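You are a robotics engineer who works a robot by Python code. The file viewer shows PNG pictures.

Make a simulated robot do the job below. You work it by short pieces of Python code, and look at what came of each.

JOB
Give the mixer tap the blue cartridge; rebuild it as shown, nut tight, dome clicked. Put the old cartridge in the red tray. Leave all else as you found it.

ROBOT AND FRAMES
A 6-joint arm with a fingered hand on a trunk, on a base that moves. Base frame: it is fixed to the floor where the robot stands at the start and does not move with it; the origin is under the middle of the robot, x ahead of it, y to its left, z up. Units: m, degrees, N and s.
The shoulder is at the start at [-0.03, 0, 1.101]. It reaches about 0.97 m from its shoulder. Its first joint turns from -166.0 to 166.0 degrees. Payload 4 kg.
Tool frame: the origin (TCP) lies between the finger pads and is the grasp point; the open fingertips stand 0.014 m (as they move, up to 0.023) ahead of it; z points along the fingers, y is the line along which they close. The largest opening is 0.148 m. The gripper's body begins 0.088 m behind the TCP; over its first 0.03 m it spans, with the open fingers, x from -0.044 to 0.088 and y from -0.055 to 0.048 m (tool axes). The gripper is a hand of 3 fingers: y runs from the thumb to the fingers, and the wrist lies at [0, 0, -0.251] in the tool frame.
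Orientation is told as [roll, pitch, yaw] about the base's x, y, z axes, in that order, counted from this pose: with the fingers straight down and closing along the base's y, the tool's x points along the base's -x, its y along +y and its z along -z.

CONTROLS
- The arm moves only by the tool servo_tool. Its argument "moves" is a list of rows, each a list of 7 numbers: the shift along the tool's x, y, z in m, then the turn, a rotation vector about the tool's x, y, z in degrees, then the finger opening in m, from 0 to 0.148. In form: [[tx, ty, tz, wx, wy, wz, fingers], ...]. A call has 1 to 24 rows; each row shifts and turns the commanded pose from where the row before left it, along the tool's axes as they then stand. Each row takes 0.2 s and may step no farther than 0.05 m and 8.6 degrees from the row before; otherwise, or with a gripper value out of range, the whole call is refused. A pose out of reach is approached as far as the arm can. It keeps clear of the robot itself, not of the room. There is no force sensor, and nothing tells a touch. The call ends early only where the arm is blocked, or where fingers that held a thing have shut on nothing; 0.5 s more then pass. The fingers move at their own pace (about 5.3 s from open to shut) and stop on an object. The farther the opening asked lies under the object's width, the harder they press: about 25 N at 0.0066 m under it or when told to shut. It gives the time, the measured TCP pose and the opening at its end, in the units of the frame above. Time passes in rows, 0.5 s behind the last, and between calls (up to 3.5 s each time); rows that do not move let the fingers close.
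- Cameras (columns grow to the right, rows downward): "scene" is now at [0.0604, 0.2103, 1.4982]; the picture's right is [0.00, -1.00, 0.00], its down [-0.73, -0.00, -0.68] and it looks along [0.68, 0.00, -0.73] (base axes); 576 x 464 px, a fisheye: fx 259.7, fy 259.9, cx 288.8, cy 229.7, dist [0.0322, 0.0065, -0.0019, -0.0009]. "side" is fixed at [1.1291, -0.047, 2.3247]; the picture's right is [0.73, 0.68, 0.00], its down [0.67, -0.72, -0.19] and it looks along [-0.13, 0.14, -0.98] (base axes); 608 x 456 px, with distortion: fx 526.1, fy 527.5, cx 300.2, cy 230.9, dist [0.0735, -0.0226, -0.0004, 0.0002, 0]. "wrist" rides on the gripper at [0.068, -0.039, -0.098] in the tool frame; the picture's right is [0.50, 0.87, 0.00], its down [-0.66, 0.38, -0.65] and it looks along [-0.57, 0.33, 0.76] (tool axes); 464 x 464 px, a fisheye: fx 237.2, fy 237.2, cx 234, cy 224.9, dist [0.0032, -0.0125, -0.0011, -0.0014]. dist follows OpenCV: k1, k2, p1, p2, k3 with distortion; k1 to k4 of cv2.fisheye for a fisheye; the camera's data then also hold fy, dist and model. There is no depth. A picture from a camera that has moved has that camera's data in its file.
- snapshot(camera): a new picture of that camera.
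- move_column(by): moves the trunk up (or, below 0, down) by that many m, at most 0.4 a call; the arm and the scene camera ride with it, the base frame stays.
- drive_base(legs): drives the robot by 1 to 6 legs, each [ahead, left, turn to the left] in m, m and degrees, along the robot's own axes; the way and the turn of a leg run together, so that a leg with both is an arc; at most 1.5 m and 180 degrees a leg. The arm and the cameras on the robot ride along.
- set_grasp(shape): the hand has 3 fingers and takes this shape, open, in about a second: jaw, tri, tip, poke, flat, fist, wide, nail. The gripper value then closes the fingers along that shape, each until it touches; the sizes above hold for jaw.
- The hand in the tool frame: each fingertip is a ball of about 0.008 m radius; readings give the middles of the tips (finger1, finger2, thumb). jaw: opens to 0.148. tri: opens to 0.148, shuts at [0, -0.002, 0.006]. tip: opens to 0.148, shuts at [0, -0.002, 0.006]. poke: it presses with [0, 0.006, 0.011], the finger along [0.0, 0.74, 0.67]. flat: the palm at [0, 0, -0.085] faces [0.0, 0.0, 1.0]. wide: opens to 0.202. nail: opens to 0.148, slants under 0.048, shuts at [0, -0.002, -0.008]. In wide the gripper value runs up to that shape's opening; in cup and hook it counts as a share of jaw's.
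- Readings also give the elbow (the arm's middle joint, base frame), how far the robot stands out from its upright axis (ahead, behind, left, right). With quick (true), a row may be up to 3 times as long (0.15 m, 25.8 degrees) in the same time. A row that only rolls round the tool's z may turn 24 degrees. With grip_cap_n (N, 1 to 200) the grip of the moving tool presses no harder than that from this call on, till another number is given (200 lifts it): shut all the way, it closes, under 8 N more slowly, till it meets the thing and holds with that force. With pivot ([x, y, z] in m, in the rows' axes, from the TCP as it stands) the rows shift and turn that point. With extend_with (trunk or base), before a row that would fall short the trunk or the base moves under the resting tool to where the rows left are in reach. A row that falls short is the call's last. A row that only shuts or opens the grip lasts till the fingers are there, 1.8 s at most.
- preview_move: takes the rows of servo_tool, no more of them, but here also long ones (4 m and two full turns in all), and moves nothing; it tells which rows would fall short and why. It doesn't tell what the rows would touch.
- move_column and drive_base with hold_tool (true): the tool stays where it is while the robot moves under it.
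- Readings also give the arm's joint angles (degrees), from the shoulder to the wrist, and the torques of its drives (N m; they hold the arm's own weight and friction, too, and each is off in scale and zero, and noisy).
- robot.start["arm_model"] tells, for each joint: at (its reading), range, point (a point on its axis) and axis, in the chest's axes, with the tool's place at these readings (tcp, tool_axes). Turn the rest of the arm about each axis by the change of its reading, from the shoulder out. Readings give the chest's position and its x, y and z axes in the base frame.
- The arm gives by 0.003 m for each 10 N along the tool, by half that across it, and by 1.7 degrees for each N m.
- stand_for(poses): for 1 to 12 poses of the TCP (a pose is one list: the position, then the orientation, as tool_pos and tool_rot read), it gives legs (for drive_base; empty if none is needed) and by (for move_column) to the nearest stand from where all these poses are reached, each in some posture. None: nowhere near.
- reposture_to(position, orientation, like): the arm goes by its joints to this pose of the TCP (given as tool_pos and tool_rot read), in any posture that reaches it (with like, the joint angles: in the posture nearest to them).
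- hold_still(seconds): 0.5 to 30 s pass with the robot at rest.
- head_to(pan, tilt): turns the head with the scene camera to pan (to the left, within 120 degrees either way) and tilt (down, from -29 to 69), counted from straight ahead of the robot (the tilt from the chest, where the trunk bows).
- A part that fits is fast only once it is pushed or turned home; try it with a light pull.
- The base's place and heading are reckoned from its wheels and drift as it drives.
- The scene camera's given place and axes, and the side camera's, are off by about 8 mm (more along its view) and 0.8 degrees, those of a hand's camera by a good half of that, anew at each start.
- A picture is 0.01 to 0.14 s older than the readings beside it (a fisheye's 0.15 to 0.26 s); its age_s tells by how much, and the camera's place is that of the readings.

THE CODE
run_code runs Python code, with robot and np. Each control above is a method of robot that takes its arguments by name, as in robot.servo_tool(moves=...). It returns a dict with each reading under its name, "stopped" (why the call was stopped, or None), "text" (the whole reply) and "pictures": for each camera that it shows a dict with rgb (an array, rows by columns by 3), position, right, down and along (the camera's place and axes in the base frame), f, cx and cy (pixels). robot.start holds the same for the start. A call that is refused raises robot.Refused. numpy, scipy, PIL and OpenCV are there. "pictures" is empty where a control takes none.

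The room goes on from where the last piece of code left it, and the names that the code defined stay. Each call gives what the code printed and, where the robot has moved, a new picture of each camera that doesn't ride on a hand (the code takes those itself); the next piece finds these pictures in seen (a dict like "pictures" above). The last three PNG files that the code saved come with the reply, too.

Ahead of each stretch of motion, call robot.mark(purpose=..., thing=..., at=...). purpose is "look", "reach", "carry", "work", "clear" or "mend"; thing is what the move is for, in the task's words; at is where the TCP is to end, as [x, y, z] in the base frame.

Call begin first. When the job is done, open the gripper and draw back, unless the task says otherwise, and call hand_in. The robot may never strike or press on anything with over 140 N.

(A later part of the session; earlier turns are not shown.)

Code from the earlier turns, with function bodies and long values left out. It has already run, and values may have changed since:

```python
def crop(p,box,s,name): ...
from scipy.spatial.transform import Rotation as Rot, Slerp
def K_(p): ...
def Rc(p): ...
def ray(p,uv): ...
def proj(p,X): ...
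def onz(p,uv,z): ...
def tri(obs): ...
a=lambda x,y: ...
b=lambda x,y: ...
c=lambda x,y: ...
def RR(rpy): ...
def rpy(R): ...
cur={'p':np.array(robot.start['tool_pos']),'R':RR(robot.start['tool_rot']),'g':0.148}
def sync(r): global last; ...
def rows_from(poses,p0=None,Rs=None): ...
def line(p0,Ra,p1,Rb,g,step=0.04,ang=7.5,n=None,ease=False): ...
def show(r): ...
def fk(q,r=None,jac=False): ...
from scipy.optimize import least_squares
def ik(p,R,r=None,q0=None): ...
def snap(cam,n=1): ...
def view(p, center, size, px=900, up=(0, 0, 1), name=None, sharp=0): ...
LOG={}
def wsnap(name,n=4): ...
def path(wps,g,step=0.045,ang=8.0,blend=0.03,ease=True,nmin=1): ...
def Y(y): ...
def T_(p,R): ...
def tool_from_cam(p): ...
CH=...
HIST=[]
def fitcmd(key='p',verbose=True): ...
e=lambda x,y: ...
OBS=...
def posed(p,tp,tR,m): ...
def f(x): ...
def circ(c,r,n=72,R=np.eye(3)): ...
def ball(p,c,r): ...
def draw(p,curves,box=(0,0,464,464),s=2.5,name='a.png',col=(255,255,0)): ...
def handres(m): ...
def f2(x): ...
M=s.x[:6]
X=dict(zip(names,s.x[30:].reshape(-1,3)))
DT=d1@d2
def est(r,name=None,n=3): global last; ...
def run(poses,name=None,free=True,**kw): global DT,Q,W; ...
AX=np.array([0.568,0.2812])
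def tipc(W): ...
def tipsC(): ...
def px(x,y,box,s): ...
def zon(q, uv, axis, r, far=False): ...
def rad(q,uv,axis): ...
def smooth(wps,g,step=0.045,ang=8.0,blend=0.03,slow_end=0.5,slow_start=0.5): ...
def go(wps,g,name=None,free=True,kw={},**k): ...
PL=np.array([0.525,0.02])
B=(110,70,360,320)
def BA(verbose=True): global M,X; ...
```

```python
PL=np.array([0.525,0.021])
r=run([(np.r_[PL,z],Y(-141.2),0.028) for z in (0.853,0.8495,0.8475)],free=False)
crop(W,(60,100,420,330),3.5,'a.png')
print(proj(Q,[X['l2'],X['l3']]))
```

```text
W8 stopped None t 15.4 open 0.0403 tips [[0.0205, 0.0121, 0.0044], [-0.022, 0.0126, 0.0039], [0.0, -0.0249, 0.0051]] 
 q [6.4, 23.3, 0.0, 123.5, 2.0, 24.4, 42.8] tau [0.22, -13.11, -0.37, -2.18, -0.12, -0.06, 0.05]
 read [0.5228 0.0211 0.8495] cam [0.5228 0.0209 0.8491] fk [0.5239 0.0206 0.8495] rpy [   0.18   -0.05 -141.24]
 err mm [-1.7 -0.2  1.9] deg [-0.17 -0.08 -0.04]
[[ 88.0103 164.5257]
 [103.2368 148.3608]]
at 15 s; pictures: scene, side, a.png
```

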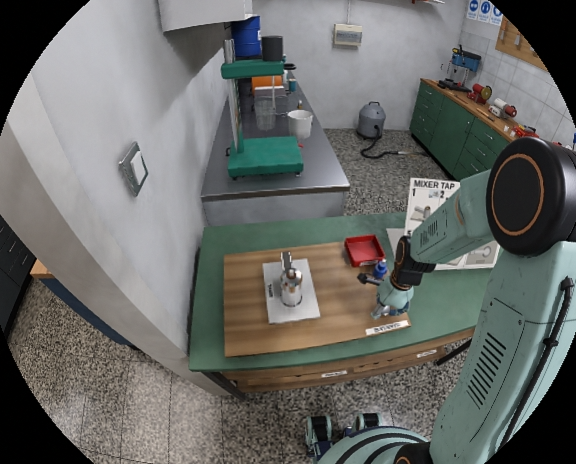

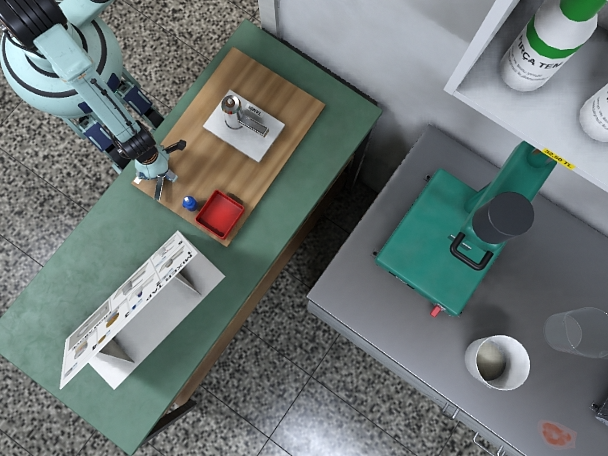

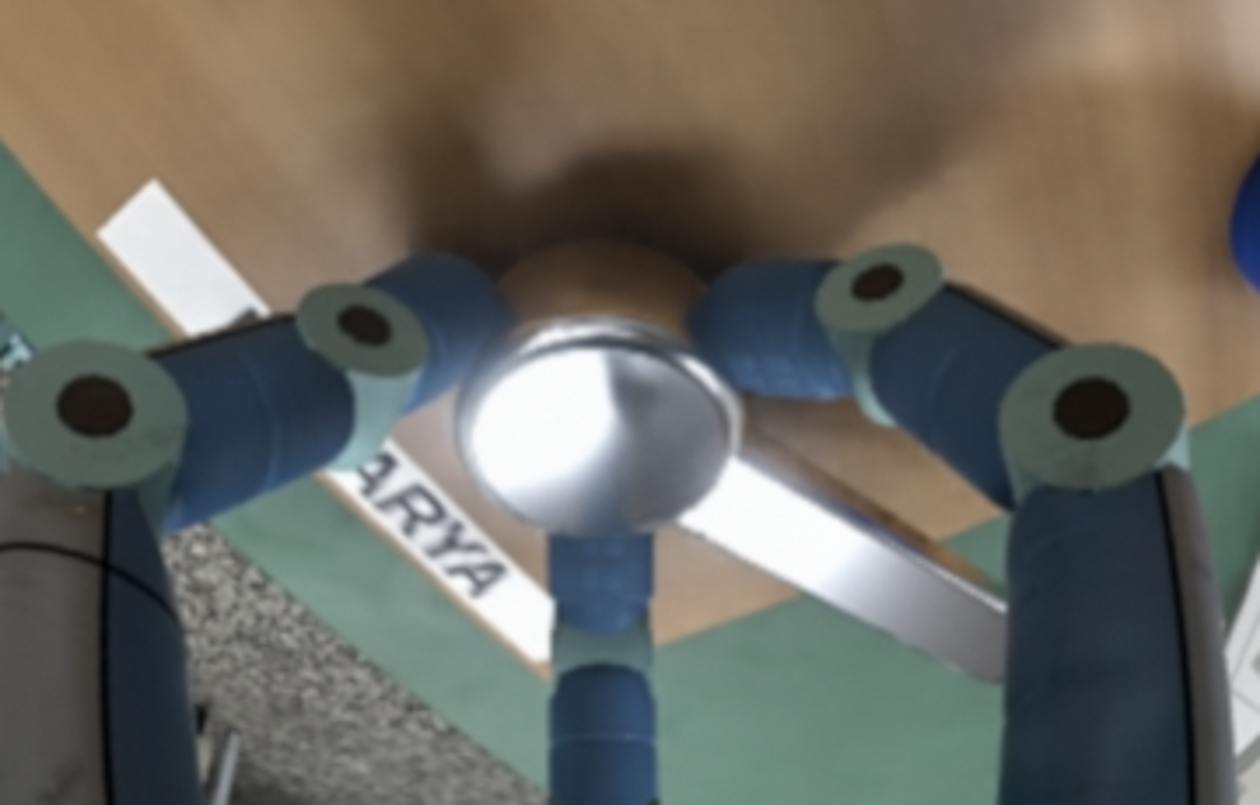

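```python
LEVER_PARK=dict(p=cur['p'].copy(),R=cur['R'].copy(),DT=DT.copy())
robot.mark(purpose='clear',thing='tap lever',at=[0.524,0.021,0.90])
r=run([(cur['p'],cur['R'],0.058)],free=False)
crop(W,(60,100,420,330),3.5,'a.png')
```

```text
W9 stopped None t 16.7 open 0.0581 tips [[0.0315, 0.019, 0.0059], [-0.0321, 0.017, 0.0051], [-0.0001, -0.0373, 0.0063]] 
 q [6.4, 23.6, 0.0, 123.5, 2.2, 24.2, 42.5] tau [0.05, -15.75, -0.29, -3.7, 0.03, -0.11, -0.01]
 read [0.5243 0.0208 0.8474] cam [0.5248 0.0212 0.8466] fk [0.5235 0.021  0.8474] rpy [   0.11    0.02 -141.29]
 err mm [ 0.7  0.2 -2.2] deg [ 0.09 -0.01 -0.05]
at 17 s; pictures: scene, side, a.png
```

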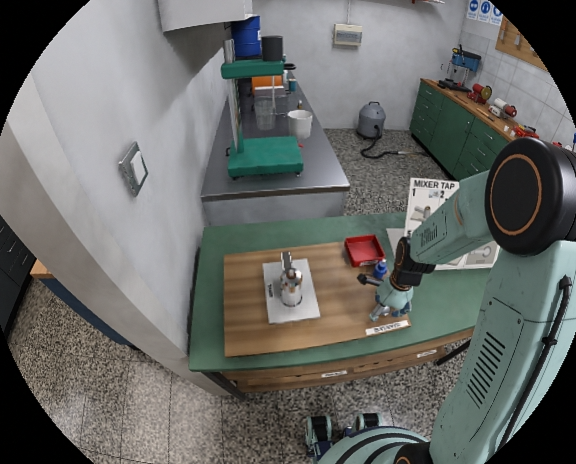

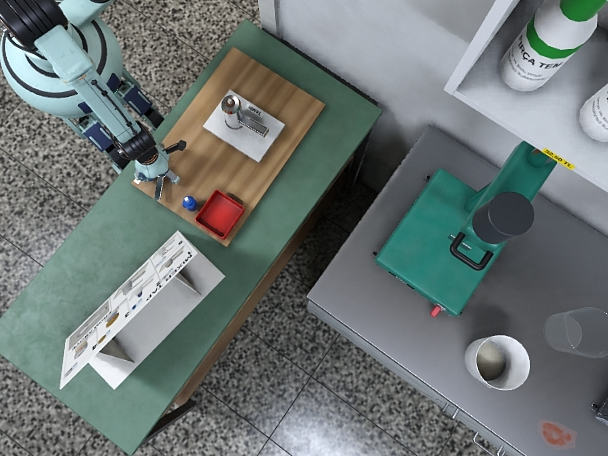

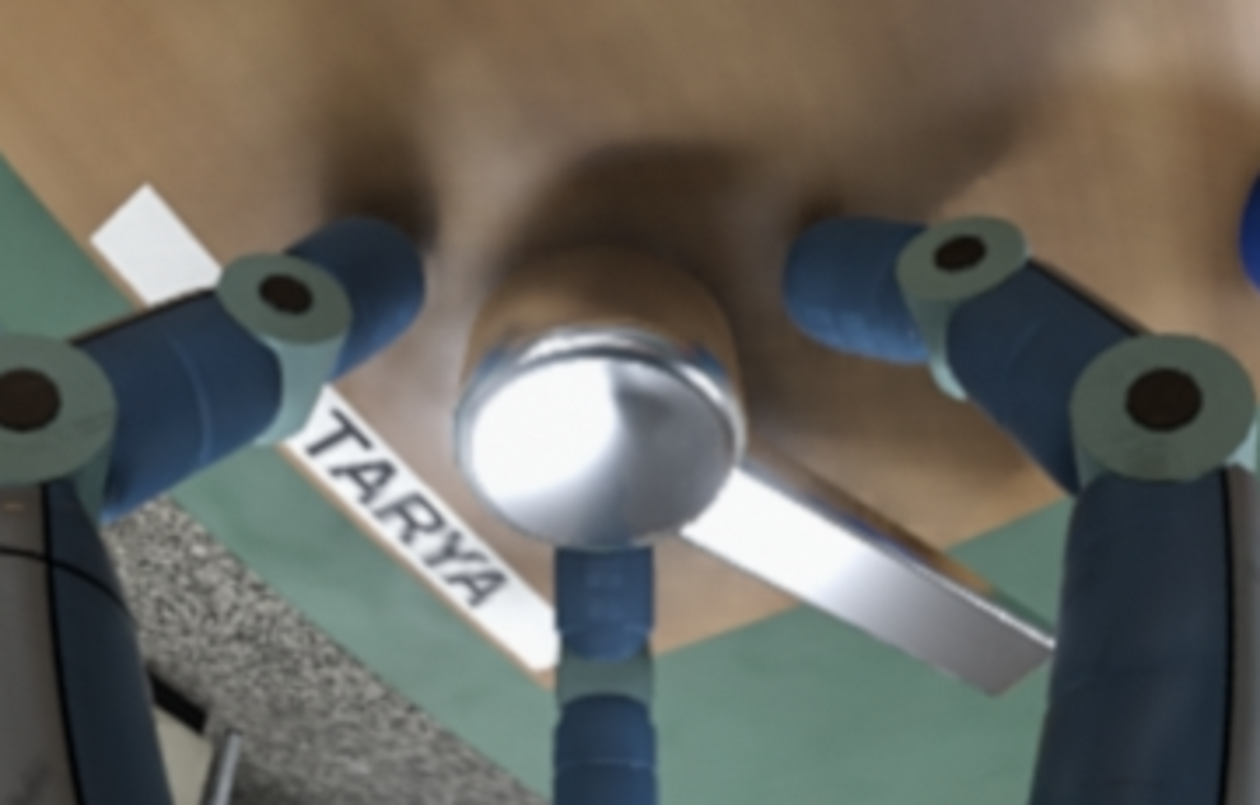

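```python
HIST[-1]['free']=True
T0=fitcmd('pf')
def usecmd():
    T=T0@DT; cur['p']=T[:3,3].copy(); cur['R']=T[:3,:3].copy()
    y=rpy(cur['R'])[2]; cur['yaw']=y+360*round((cur['yaw']-y)/360)
_run=run
def run(poses,name=None,free=True,**kw):
    usecmd(); r=_run(poses,name,free,**kw); return r
def go(wps,g,name=None,free=True,kw={},**k):
    usecmd(); ps=smooth(wps,g,**k); assert len(ps)<=24,len(ps)
    r=run(ps,name,free,**kw); cur['yaw']=cur['yaw_next']; usecmd(); return r
usecmd();print(cur,rpy(cur['R']))
AX=np.array([0.568,0.280])
robot.mark(purpose='reach',thing='dome',at=[*AX,0.944])
r=go([([0.523,0.021,0.93],-141),([0.553,0.18,1.03],-163),([*AX,1.025],-171),([*AX,1.005],-171)],0.074,blend=[0.04,0.04,0.015],slow_end=[0.6,0.3])
draw(Q,[circ([*AX,0.9645],0.013),circ([*AX,0.953],0.027),circ([*AX,0.8457],0.031),np.array([X[k] for k in ('pnr','pnl','pfl','pfr','pnr')])])
```

```text
[ 0.4928  0.0509  1.1157  0.1746  0.0133 -0.3079]
[[ 0.43 -0.35  0.91 -0.22 -0.12 -0.05]
 [-0.55  0.91 -2.74  0.1  -0.06  0.13]
 [-1.68  1.58 -0.2  -0.46  0.12 -0.16]
 [-0.49 -0.13  0.08 -0.36 -0.15  0.09]
 [-0.18 -0.65 -0.8  -0.18  0.18 -0.25]
 [ 0.92 -1.54  0.07 -0.1  -0.07  0.13]
 [ 1.33  0.03  1.42 -0.19  0.03 -0.21]
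 [ 0.22  0.16  1.26 -0.27 -0.06 -0.3 ]]
{'p': array([0.5233, 0.0208, 0.8461]), 'R': array([[ 0.777 ,  0.6295,  0.0005],
       [ 0.6295, -0.777 ,  0.0034],
       [ 0.0025, -0.0023, -1.    ]]), 'g': 0.058, 'yaw': np.float64(-140.9900719065357), 'yaw_next': np.float64(-141.0)} [  -0.1307    0.1461 -140.9901]
W10 stopped None t 19.2 open 0.0735 tips [[0.0396, 0.0227, 0.006], [-0.0381, 0.0221, 0.0047], [-0.0004, -0.0446, 0.0059]] 
 q [-27.1, 17.6, 0.0, 99.9, -4.7, 55.0, 110.2] tau [-0.62, -16.81, -0.22, -5.86, 0.13, -0.16, -0.02]
 read [0.5676 0.2824 1.0042] cam [0.567 0.282 1.002] fk [0.568  0.2819 1.0036] rpy [  -0.06   -0.24 -171.03]
 err mm [-0.3  2.1 -1.6] deg [ 0.02  0.25 -0.03]
at 19 s; pictures: scene, side, a.png
```

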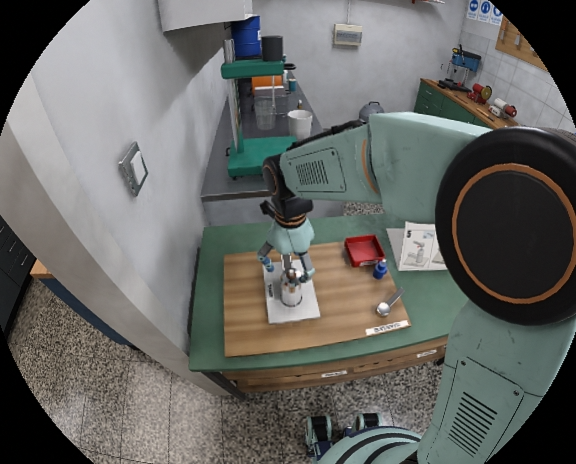

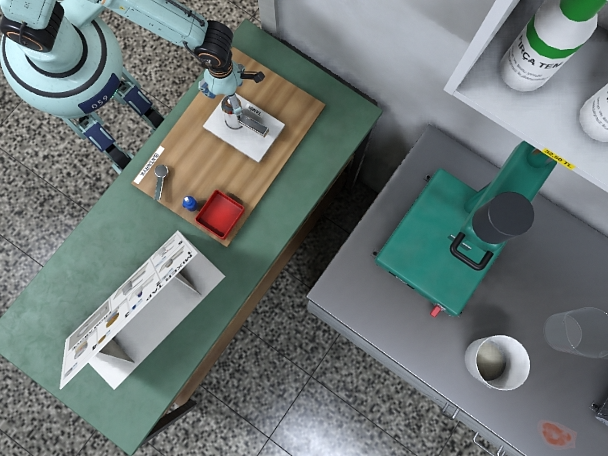

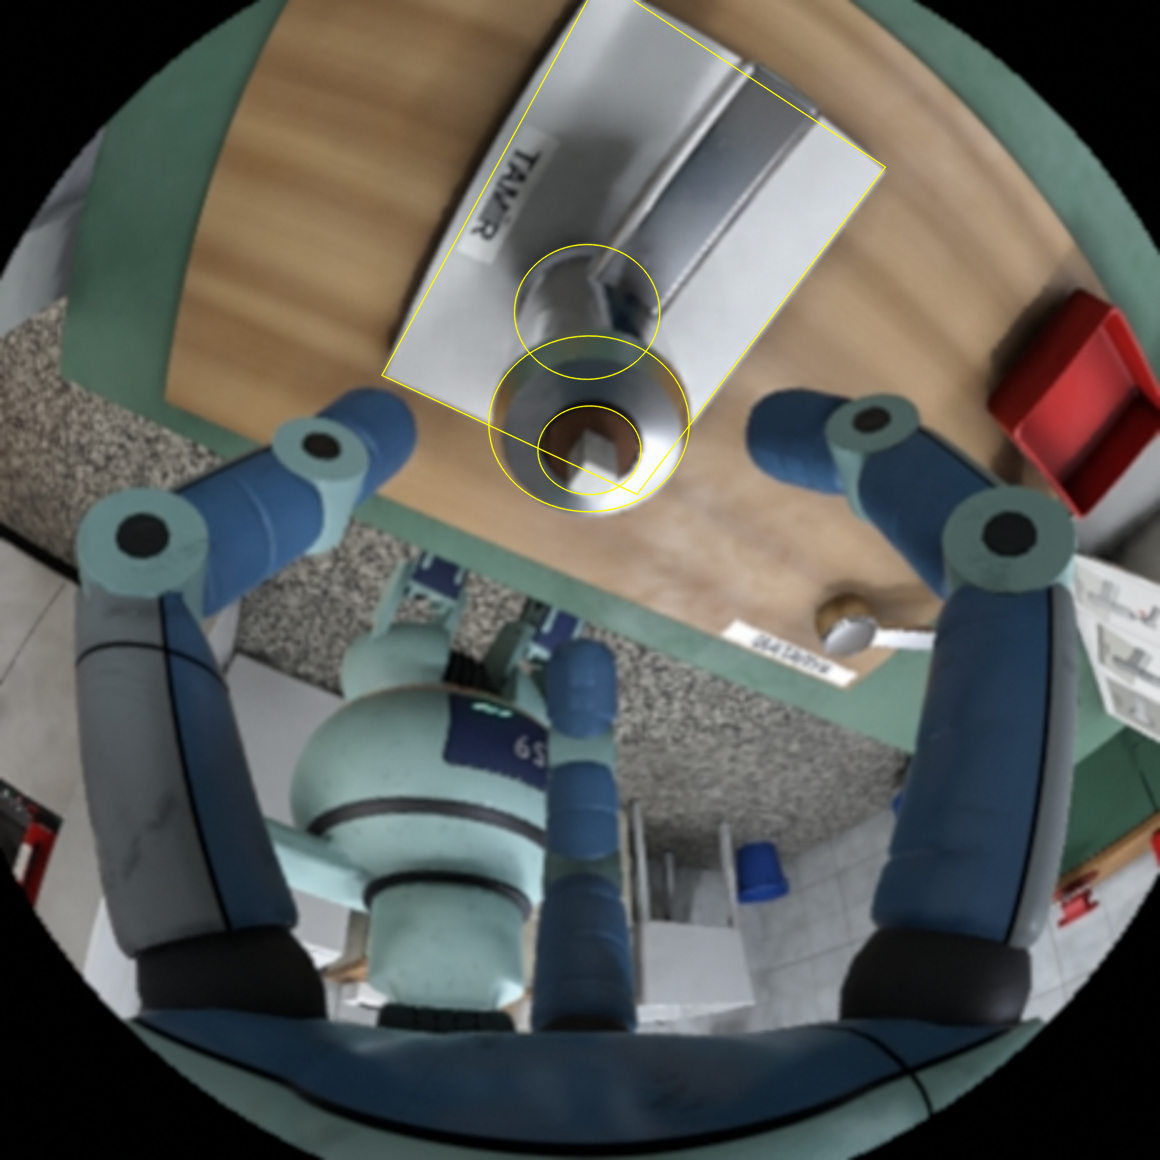

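```python
def sq(c,w,yaw):
    R=Rot.from_euler('z',yaw,degrees=True).as_matrix();return np.array(c)+np.array([[1,1,0],[1,-1,0],[-1,-1,0],[-1,1,0],[1,1,0]])*w/2@R.T
draw(Q,[circ([*AX,0.9645],0.013),sq([*AX,0.9645],0.009,9.2),sq([*AX,0.981],0.009,9.2)],(185,120,285,220),9,'b.png')
r=go([([*AX,0.945],-171)],0.074,step=0.02)
draw(Q,[circ([*AX,0.9645],0.013),circ([*AX,0.953],0.027),circ([*AX,0.918],0.027),sq([*AX,0.9645],0.009,9.2),sq([*AX,0.981],0.009,9.2)],(110,90,360,340),4.5,'a.png')
```

```text
W11 stopped None t 20.6 open 0.0735 tips [[0.0396, 0.0227, 0.006], [-0.0381, 0.0221, 0.0047], [-0.0004, -0.0446, 0.0059]] 
 q [-26.2, 22.3, 0.0, 103.2, -5.1, 46.9, 110.0] tau [-0.93, -17.28, -0.24, -5.41, -0.01, -0.2, 0.05]
 read [0.5708 0.2794 0.9456] cam [0.5687 0.2791 0.9455] fk [0.5691 0.2785 0.9455] rpy [  -0.1    -0.22 -170.91]
 err mm [ 1.4 -1.1  0.5] deg [0.06 0.24 0.09]
at 21 s; pictures: scene, side, b.png, a.png
```

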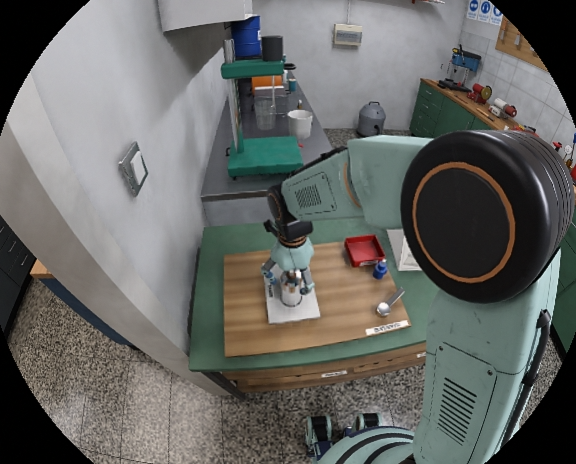

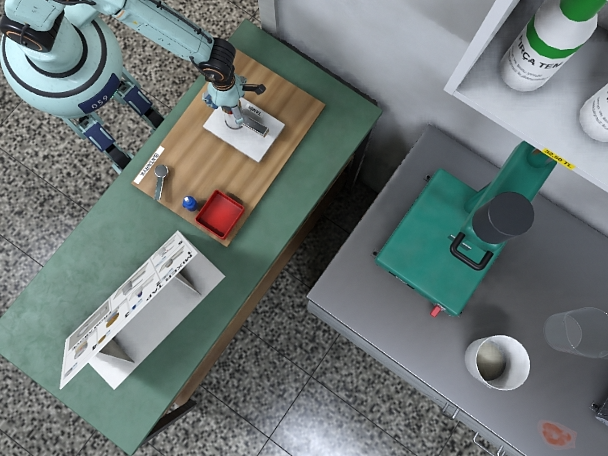

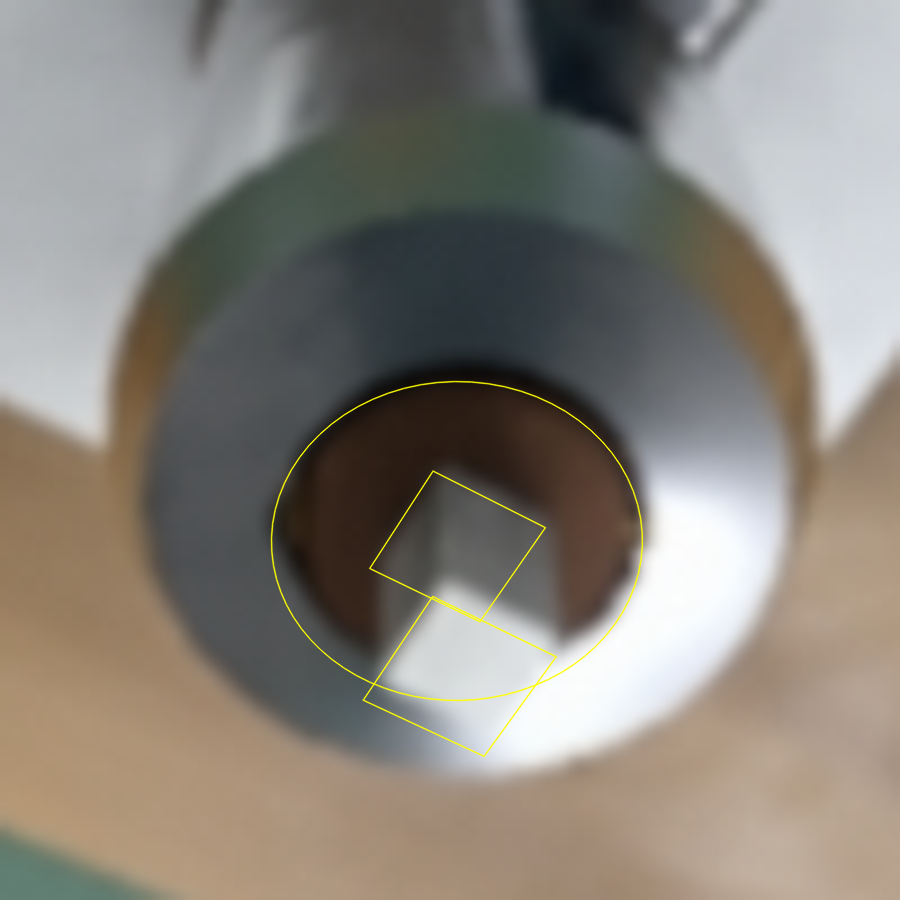

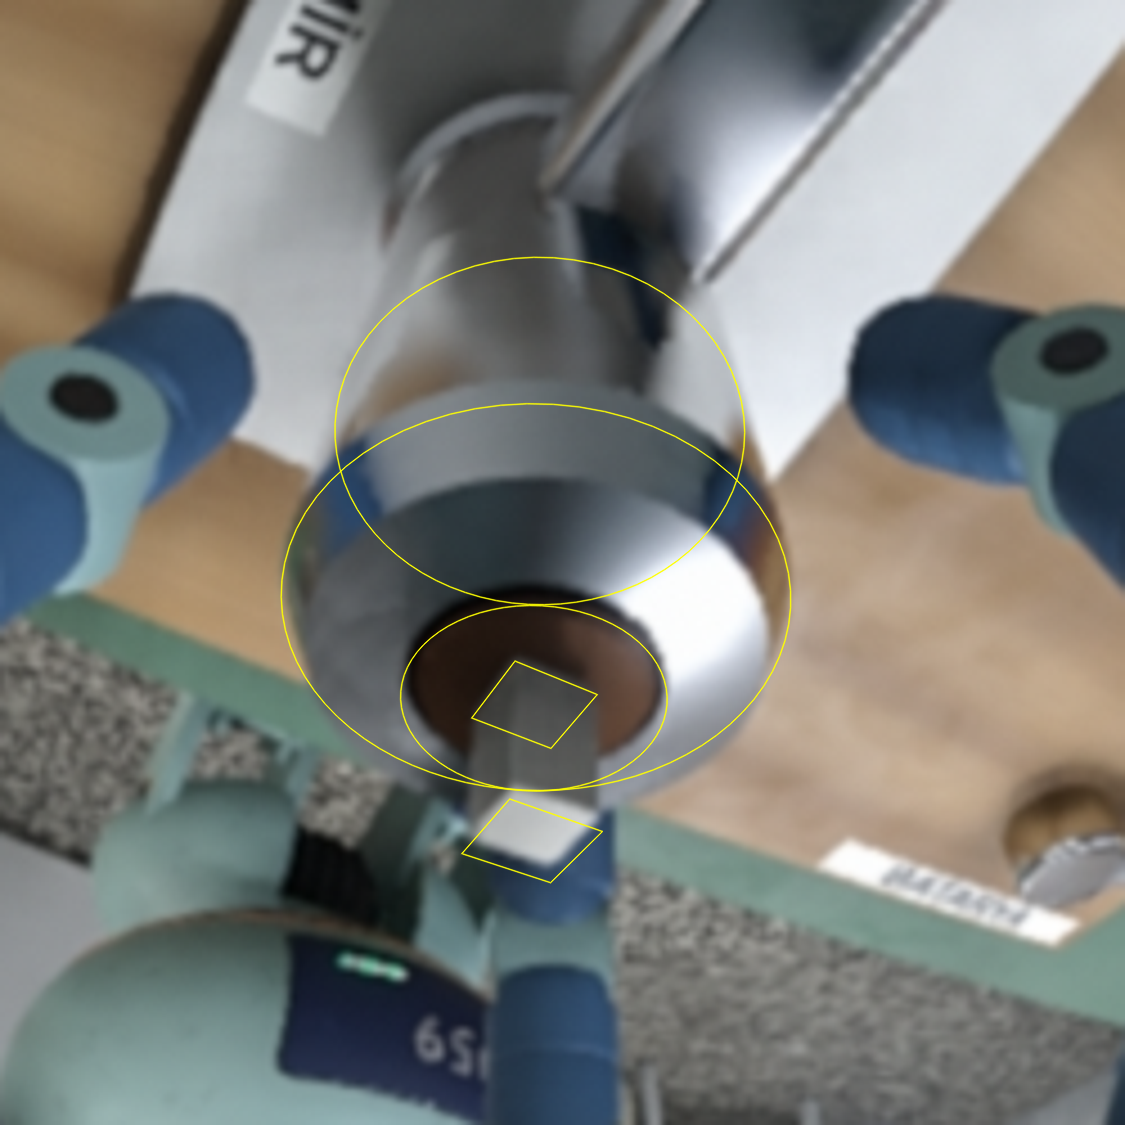

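```python
t=np.array([0.5678,0.2803,0.945])
r=run([(t,Y(-171),0.06),(t,Y(-171),0.04),(t,Y(-171),0.04)],free=False)
print(tipc(W)); DOME_GRASP=dict(p=W['mp'].copy(),R=W['mR'].copy(),DT=DT.copy())
draw(Q,[circ([*AX,0.9625],0.013),circ([*AX,0.950],0.027)],(110,90,360,340),4.5,'a.png')
```

```text
W12 stopped None t 22.6 open 0.0529 tips [[0.0266, 0.0152, 0.0034], [-0.028, 0.016, 0.0037], [-0.0003, -0.0331, 0.0051]] 
 q [-26.3, 22.2, 0.0, 103.3, -5.0, 46.7, 110.1] tau [-0.36, -17.97, -0.23, -5.09, -0.16, 0.78, -0.09]
 read [0.5693 0.2792 0.9444] cam [0.5695 0.2807 0.9461] fk [0.5689 0.2798 0.946 ] rpy [  -0.16   -0.11 -171.02]
 err mm [ 1.3 -0.4  0.6] deg [ 0.14  0.13 -0.02]
(array([0.568 , 0.2808]), np.float64(0.03200789105219171), array([0.9421, 0.9419, 0.9406]))
at 23 s; pictures: scene, side, a.png
```

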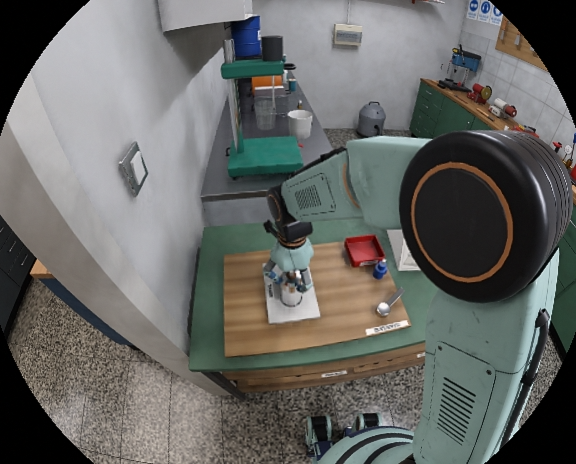

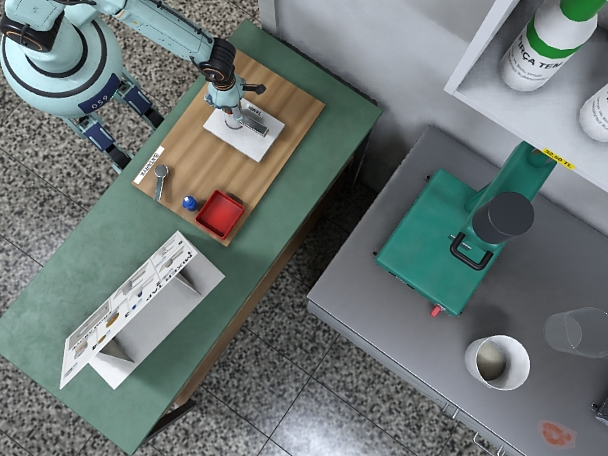

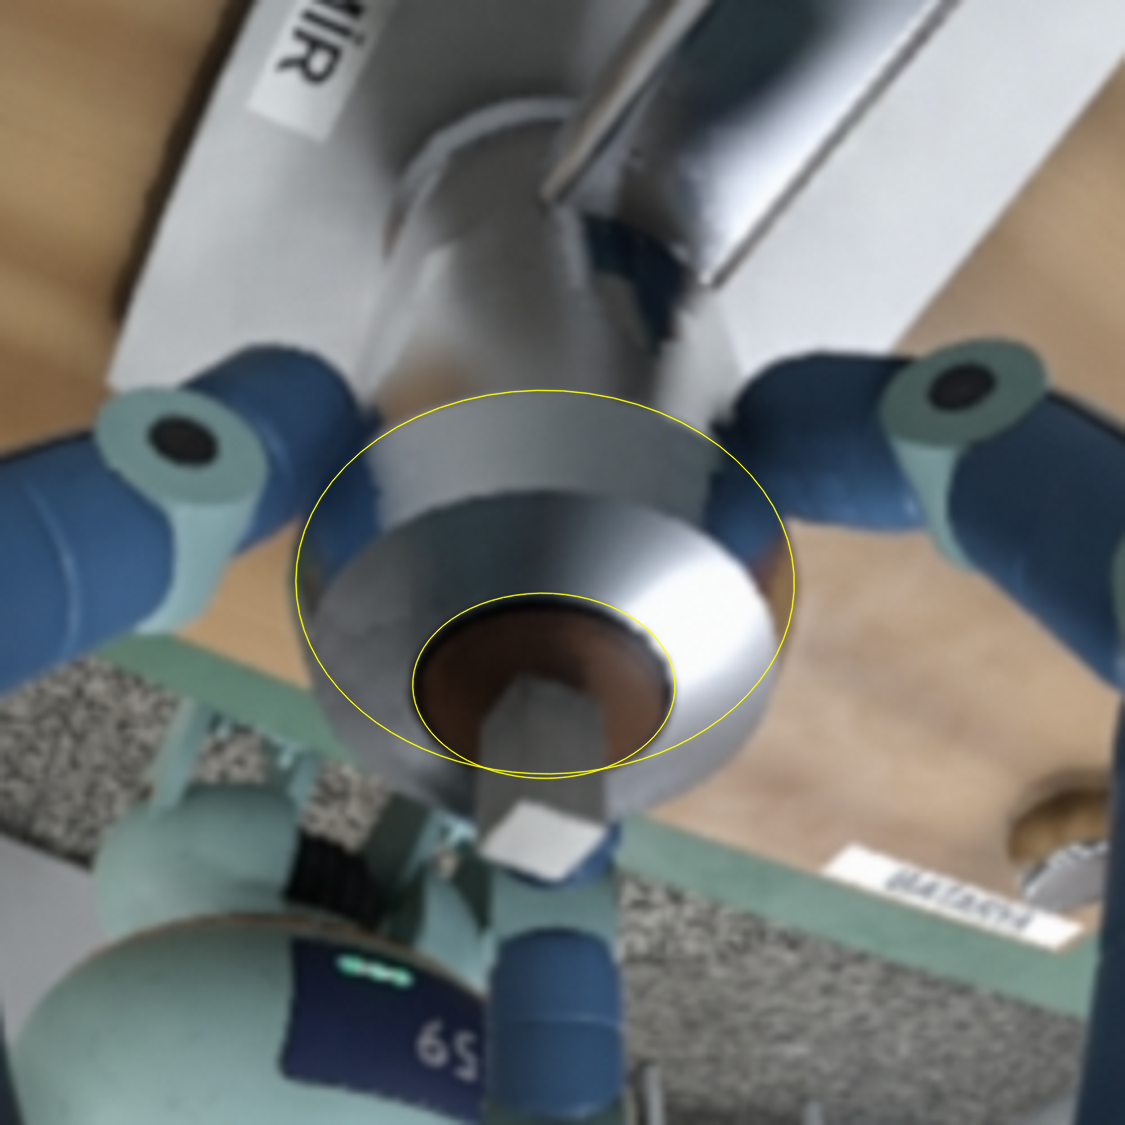

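```python
AX=np.array([0.568,0.2803])
robot.mark(purpose='work',thing='dome',at=[*AX,1.025])
r=run([(np.r_[AX,z],Y(-171),0.04) for z in (0.948,0.952,0.956,0.961,0.966)],free=False)
draw(Q,[circ([*AX,0.9625+0.02],0.013),circ([*AX,0.950+0.02],0.027)],(110,90,360,340),4,'a.png')
S=snap('scene',4);view(S,[*AX,0.93],0.22,800,name='b.png',sharp=0.5)
```

```text
W13 stopped None t 24.0 open 0.0529 tips [[0.0255, 0.0146, 0.004], [-0.028, 0.016, 0.0037], [-0.0008, -0.0326, 0.0052]] 
 q [-26.4, 20.3, 0.0, 102.4, -4.9, 49.6, 109.9] tau [-1.33, -16.89, -0.29, -6.02, -0.03, 0.18, 0.01]
 read [0.5691 0.2791 0.9661] cam [0.5685 0.2793 0.9652] fk [0.5686 0.2786 0.9669] rpy [  -0.09   -0.1  -170.96]
 err mm [ 0.7 -1.4  0.3] deg [0.08 0.12 0.04]
at 24 s; pictures: scene, side, a.png, b.png
```

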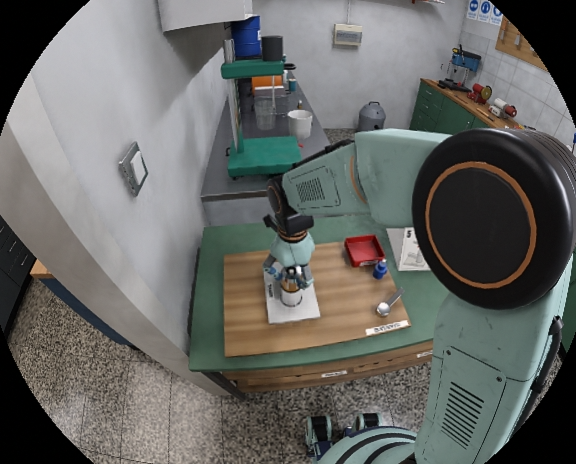

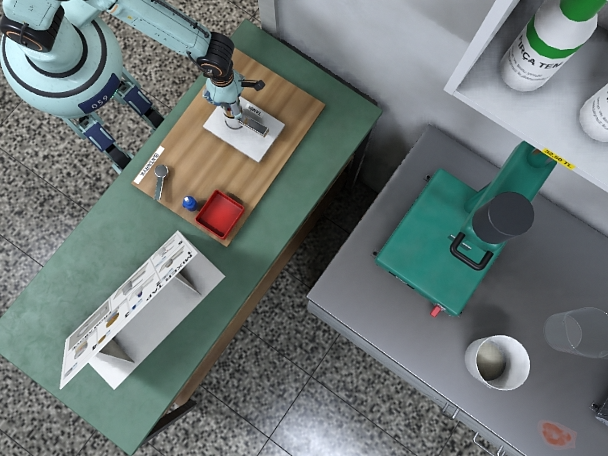

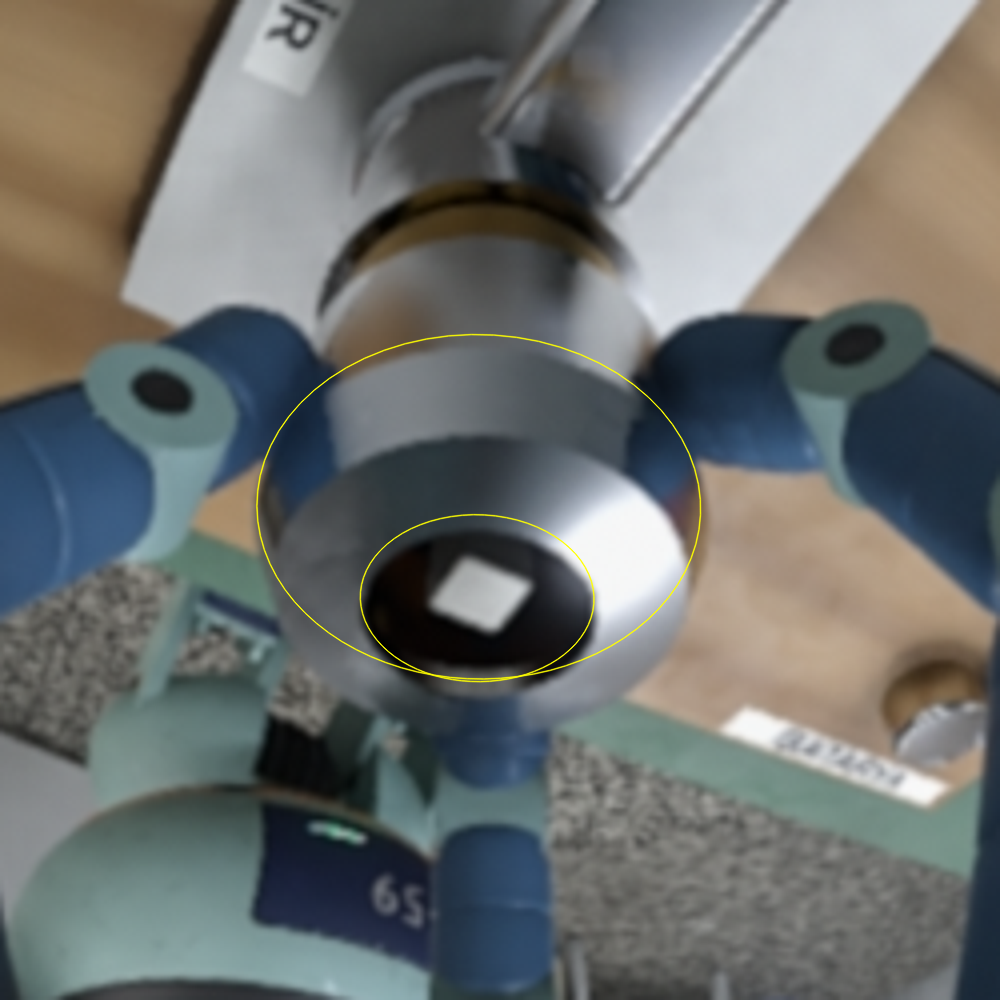

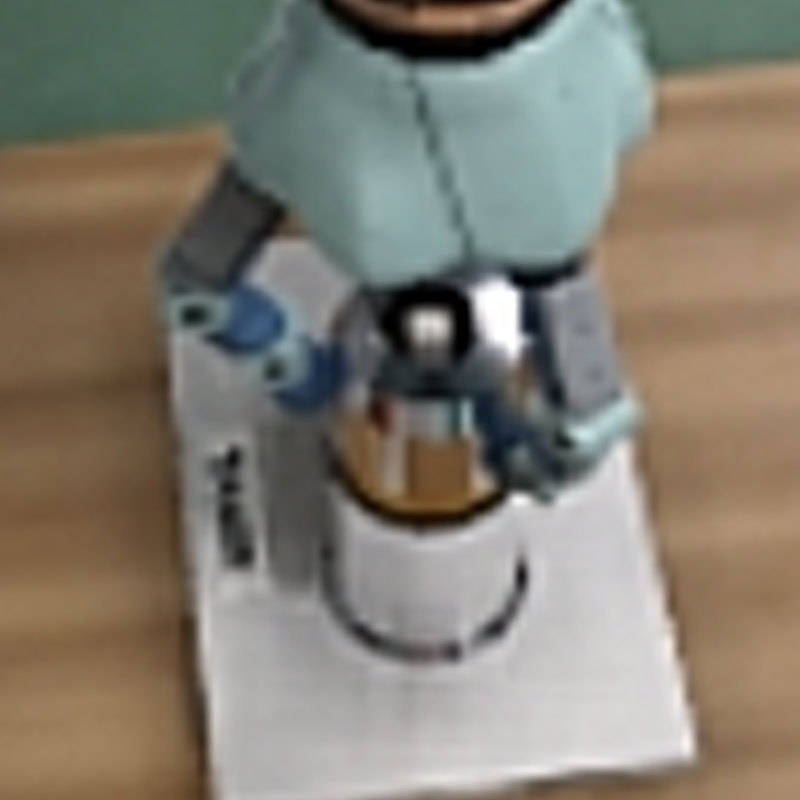

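```python
B=(110,90,360,340)
db=(zon(Q,px(482,234,B,4),W['mp'][:2],0.027)-W['mp'])[2]
print('dome bottom',db,'body top',zon(Q,px(490,181,B,4),AX,0.027),'nut bottom',zon(Q,px(488,203,B,4),AX,0.0235))
PD=np.array([0.597,0.135]);ZB=0.8335
assert -0.036<db<-0.022
robot.mark(purpose='carry',thing='dome',at=[*PD,ZB-db])
usecmd()
ps=[(np.r_[AX,z],Y(-171),0.04) for z in (0.974,0.986,1.002,1.02)]
cur['p']=np.r_[AX,1.02]
ps+=smooth([([*AX,1.042],-171),([0.59,0.17,1.03],-180),([*PD,0.93],-186),([*PD,ZB-db+0.001],-186)],0.04,blend=[0.02,0.04,0.04],slow_start=0.5,slow_end=[0.5,0.2,0.08])
r=run(ps);cur['yaw']=-186
crop(W,(0,0,464,464),2,'a.png')
```

```text
dome bottom -0.024610966323755923 body top [0.5898 0.2962 0.9213] nut bottom [0.5869 0.2942 0.9215]
W14 stopped None t 27.1 open 0.0529 tips [[0.0255, 0.0146, 0.004], [-0.028, 0.016, 0.0037], [-0.0008, -0.0326, 0.0052]] 
 q [-8.2, 28.9, 0.0, 108.3, -2.4, 34.2, 105.8] tau [-0.19, -18.38, -0.44, -4.48, -0.04, -0.14, 0.04]
 read [0.5976 0.1334 0.8588] cam [0.5971 0.1323 0.8584] fk [0.5969 0.1335 0.8597] rpy [  0.17  -0.07 173.97]
 err mm [ 0.2 -1.8  0.1] deg [-0.16  0.09 -0.03]
at 27 s; pictures: scene, side, a.png
```

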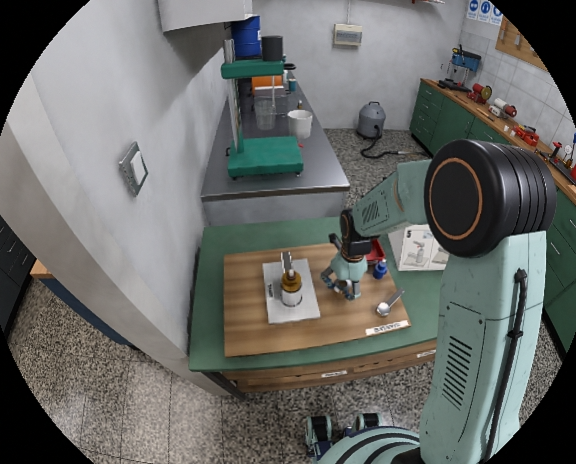

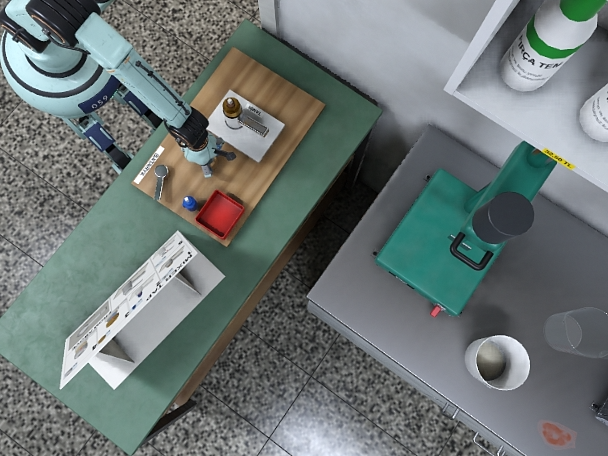

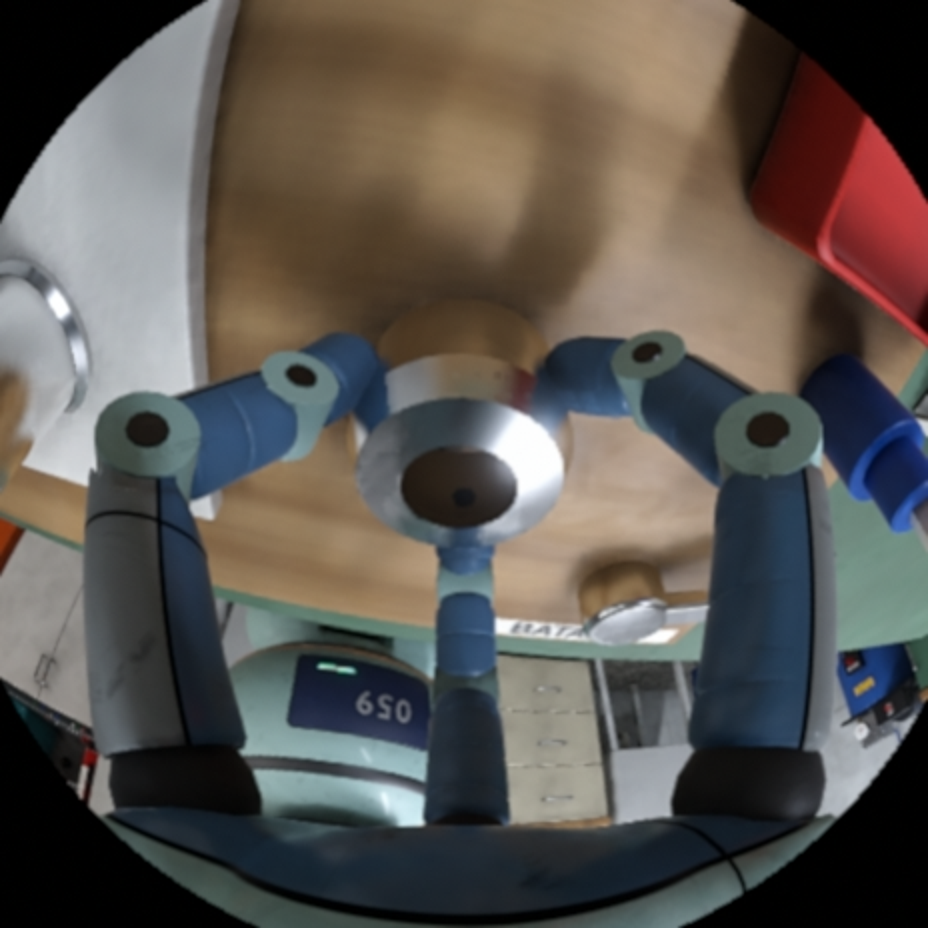

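```python
PQ=lambda k:posed(LOG[k],LOG[k]['mp'],LOG[k]['mR'],M)
print('spout root',zon(PQ('W11'),px(553,190,B,4.5),AX,0.027),'tip',tri([(PQ('W10'),e(786,88)),(PQ('W1'),e(740,661))]))
r=run([(np.r_[PD,0.857],Y(-186),0.04)],free=False)
DOME_PARK=dict(p=W['mp'].copy(),R=W['mR'].copy(),DT=DT.copy())
robot.mark(purpose='clear',thing='dome',at=[*PD,0.93])
r=run([(np.r_[PD,0.857],Y(-186),0.070)])
crop(W,(60,100,420,330),3,'b.png')
robot.mark(purpose='reach',thing='nut',at=[*AX,0.94])
r=go([([*PD,0.94],-186),([0.585,0.2,1.03],-208),([*AX,1.025],-222),([*AX,0.99],-222)],0.070,blend=[0.03,0.04,0.015],slow_end=[0.6,0.3])
draw(Q,[circ([*AX,0.9213],0.027),circ([*AX,0.9215],0.0235),circ([*AX,0.946],0.0235)],(160,110,310,260),7,'a.png')
```

```text
spout root [0.5902 0.2957 0.8932] tip (array([0.6778, 0.2984, 0.9146]), [0.0008, 0.0008])
W15 stopped None t 27.8 open 0.0529 tips [[0.0255, 0.0146, 0.004], [-0.028, 0.016, 0.0037], [-0.0008, -0.0326, 0.0052]] 
 q [-8.3, 29.1, 0.0, 108.3, -2.5, 34.0, 105.9] tau [-0.27, -17.57, -0.46, -4.82, 0.0, -0.2, 0.03]
 read [0.5978 0.135  0.8577] cam [0.5979 0.134  0.857 ] fk [0.5969 0.1342 0.858 ] rpy [  0.19  -0.06 173.98]
 err mm [ 0.4 -0.6  0.7] deg [-0.18  0.08 -0.02]
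W16 stopped None t 28.8 open 0.0709 tips [[0.0368, 0.021, 0.0061], [-0.0367, 0.0218, 0.0058], [0.0001, -0.0424, 0.005]] 
 q [-8.3, 29.1, 0.0, 108.3, -2.5, 34.0, 105.9] tau [-0.41, -17.9, -0.46, -4.54, -0.03, -0.09, 0.03]
 read [0.5978 0.135  0.8578] cam [0.5978 0.134  0.8571] fk [0.5969 0.1342 0.858 ] rpy [  0.18  -0.06 173.98]
 err mm [ 0.4 -0.6  0.8] deg [-0.18  0.08 -0.02]
W17 stopped None t 31.1 open 0.0702 tips [[0.0368, 0.021, 0.0061], [-0.0367, 0.0218, 0.0058], [0.0004, -0.0427, 0.0062]] 
 q [-26.9, 18.9, 0.0, 100.5, -5.0, 53.1, 161.3] tau [-0.88, -16.98, -0.34, -5.91, 0.06, -0.17, -0.02]
 read [0.5701 0.2813 0.9878] cam [0.5691 0.283  0.9878] fk [0.57   0.2813 0.9891] rpy [  0.2   -0.01 138.01]
 err mm [ 1.8  1.5 -1.6] deg [-0.14  0.14  0.01]
at 31 s; pictures: scene, side, b.png, a.png
```

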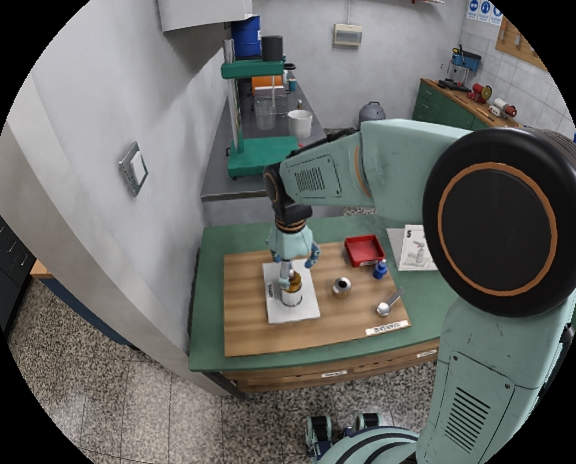

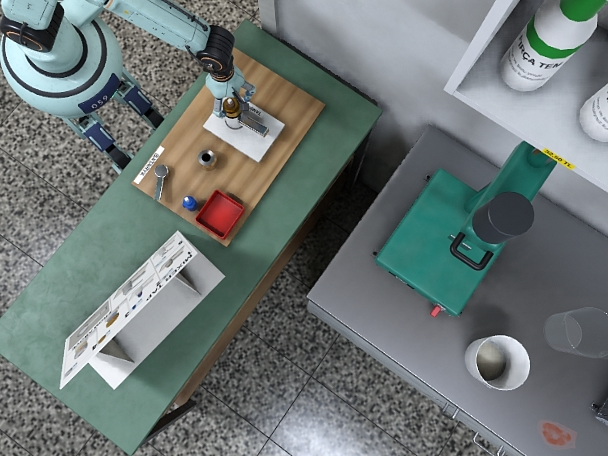

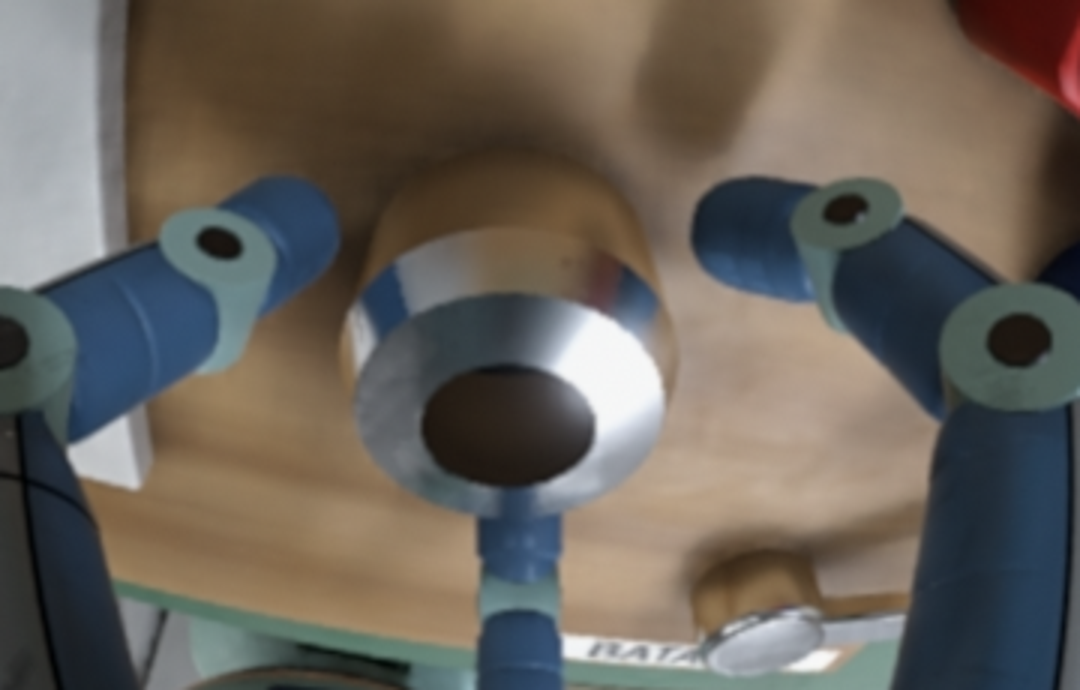

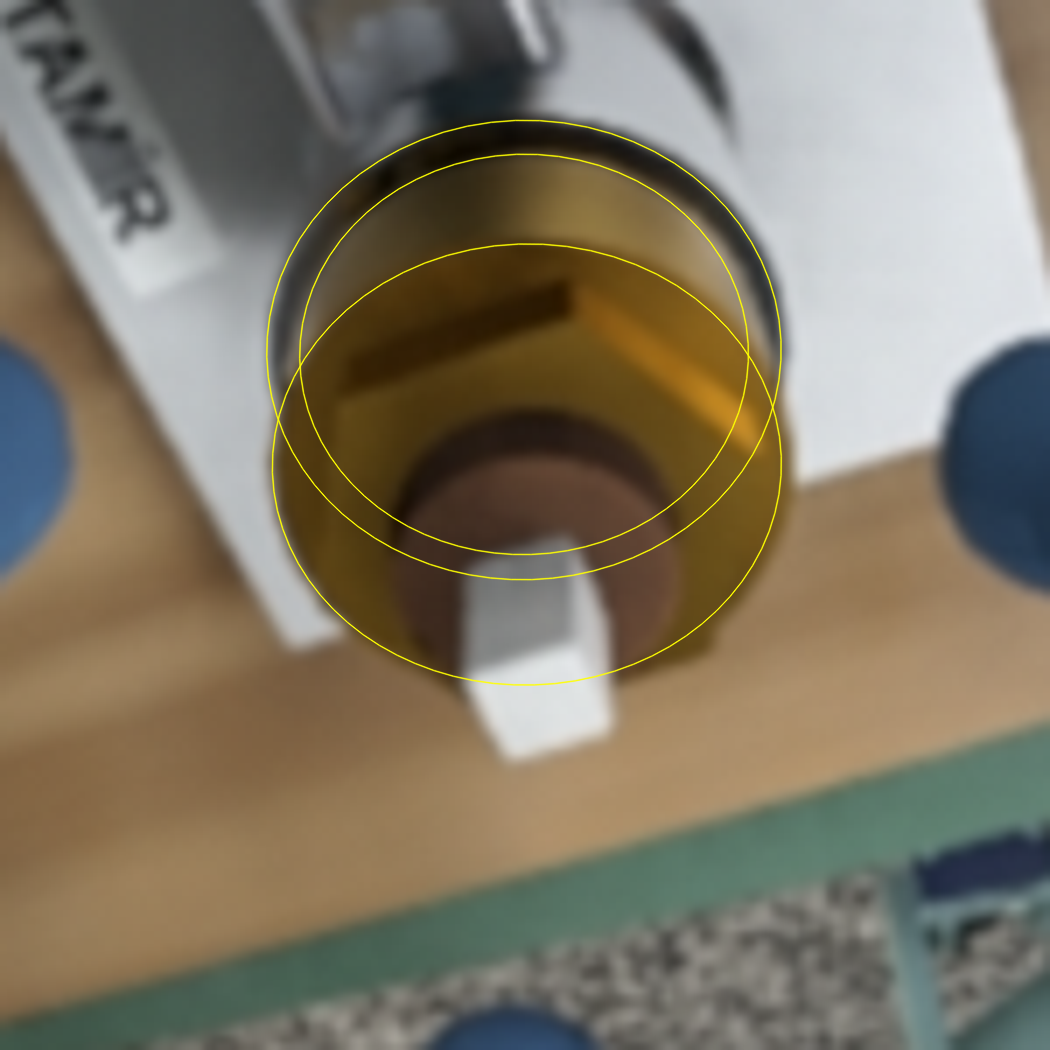

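```python
B=(160,110,310,260)
for uv in ((573,318),(340,402),(757,455),(712,650)):
    P_=onz(Q,px(*uv,B,7),0.9535)-np.r_[AX,0];print(P_,np.hypot(*P_[:2]),np.degrees(np.arctan2(P_[1],P_[0])))
r=go([([0.5675,0.2806,0.940],-222)],0.058,step=0.02)
def hexa(c,r,a): return np.array(c)+np.array([[r*np.cos(t),r*np.sin(t),0] for t in np.radians(a+np.arange(7)*60)])
draw(Q,[circ([*AX,0.9213],0.027),circ([*AX,0.9215],0.024),circ([*AX,0.946],0.024),hexa([*AX,0.9535],0.0218,-23)],(130,110,340,320),5,'a.png')
t=np.array([0.5675,0.2806,0.940])
r=run([(t,Y(-222),0.03)],free=False);print(tipc(W))
crop(W,(130,110,340,320),5,'b.png')
```

```text
[ 0.0186 -0.0077  0.9535] 0.02013490149143321 -22.34022887334105
[0.0152 0.013  0.9535] 0.02003173995077454 40.60879431791743
[ 0.0027 -0.0208  0.9535] 0.021010362921206734 -82.53123349235605
[-0.0172 -0.014   0.9535] 0.022178714059418736 -140.70631171812929
W18 stopped None t 32.3 open 0.0587 tips [[0.031, 0.0177, 0.0059], [-0.0319, 0.0185, 0.0059], [0.0002, -0.0362, 0.0064]] 
 q [-26.4, 22.8, 0.0, 103.5, -5.4, 46.2, 161.5] tau [-1.68, -17.55, -0.26, -5.53, -0.09, -0.18, 0.04]
 read [0.5693 0.2805 0.9389] cam [0.5672 0.2779 0.9393] fk [0.5679 0.2796 0.9399] rpy [  0.22  -0.12 138.01]
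 err mm [ 0.6 -1.2 -0.5] deg [-0.09  0.24  0.01]
W19 stopped None t 33.4 open 0.045 tips [[0.0244, 0.0137, 0.005], [-0.0253, 0.015, 0.0046], [0.0003, -0.028, 0.0047]] 
 q [-26.4, 22.8, 0.0, 103.6, -5.4, 46.1, 161.5] tau [-1.57, -18.06, -0.36, -6.73, -0.01, -0.19, 0.08]
 read [0.5691 0.2805 0.9384] cam [0.567  0.2779 0.9388] fk [0.5676 0.2795 0.9394] rpy [  0.22  -0.12 138.02]
 err mm [ 0.3 -1.2 -1. ] deg [-0.09  0.24  0.02]
(array([0.5669, 0.2795]), np.float64(0.028479102121200237), array([0.934 , 0.9345, 0.9342]))
at 33 s; pictures: scene, side, a.png, b.png
```

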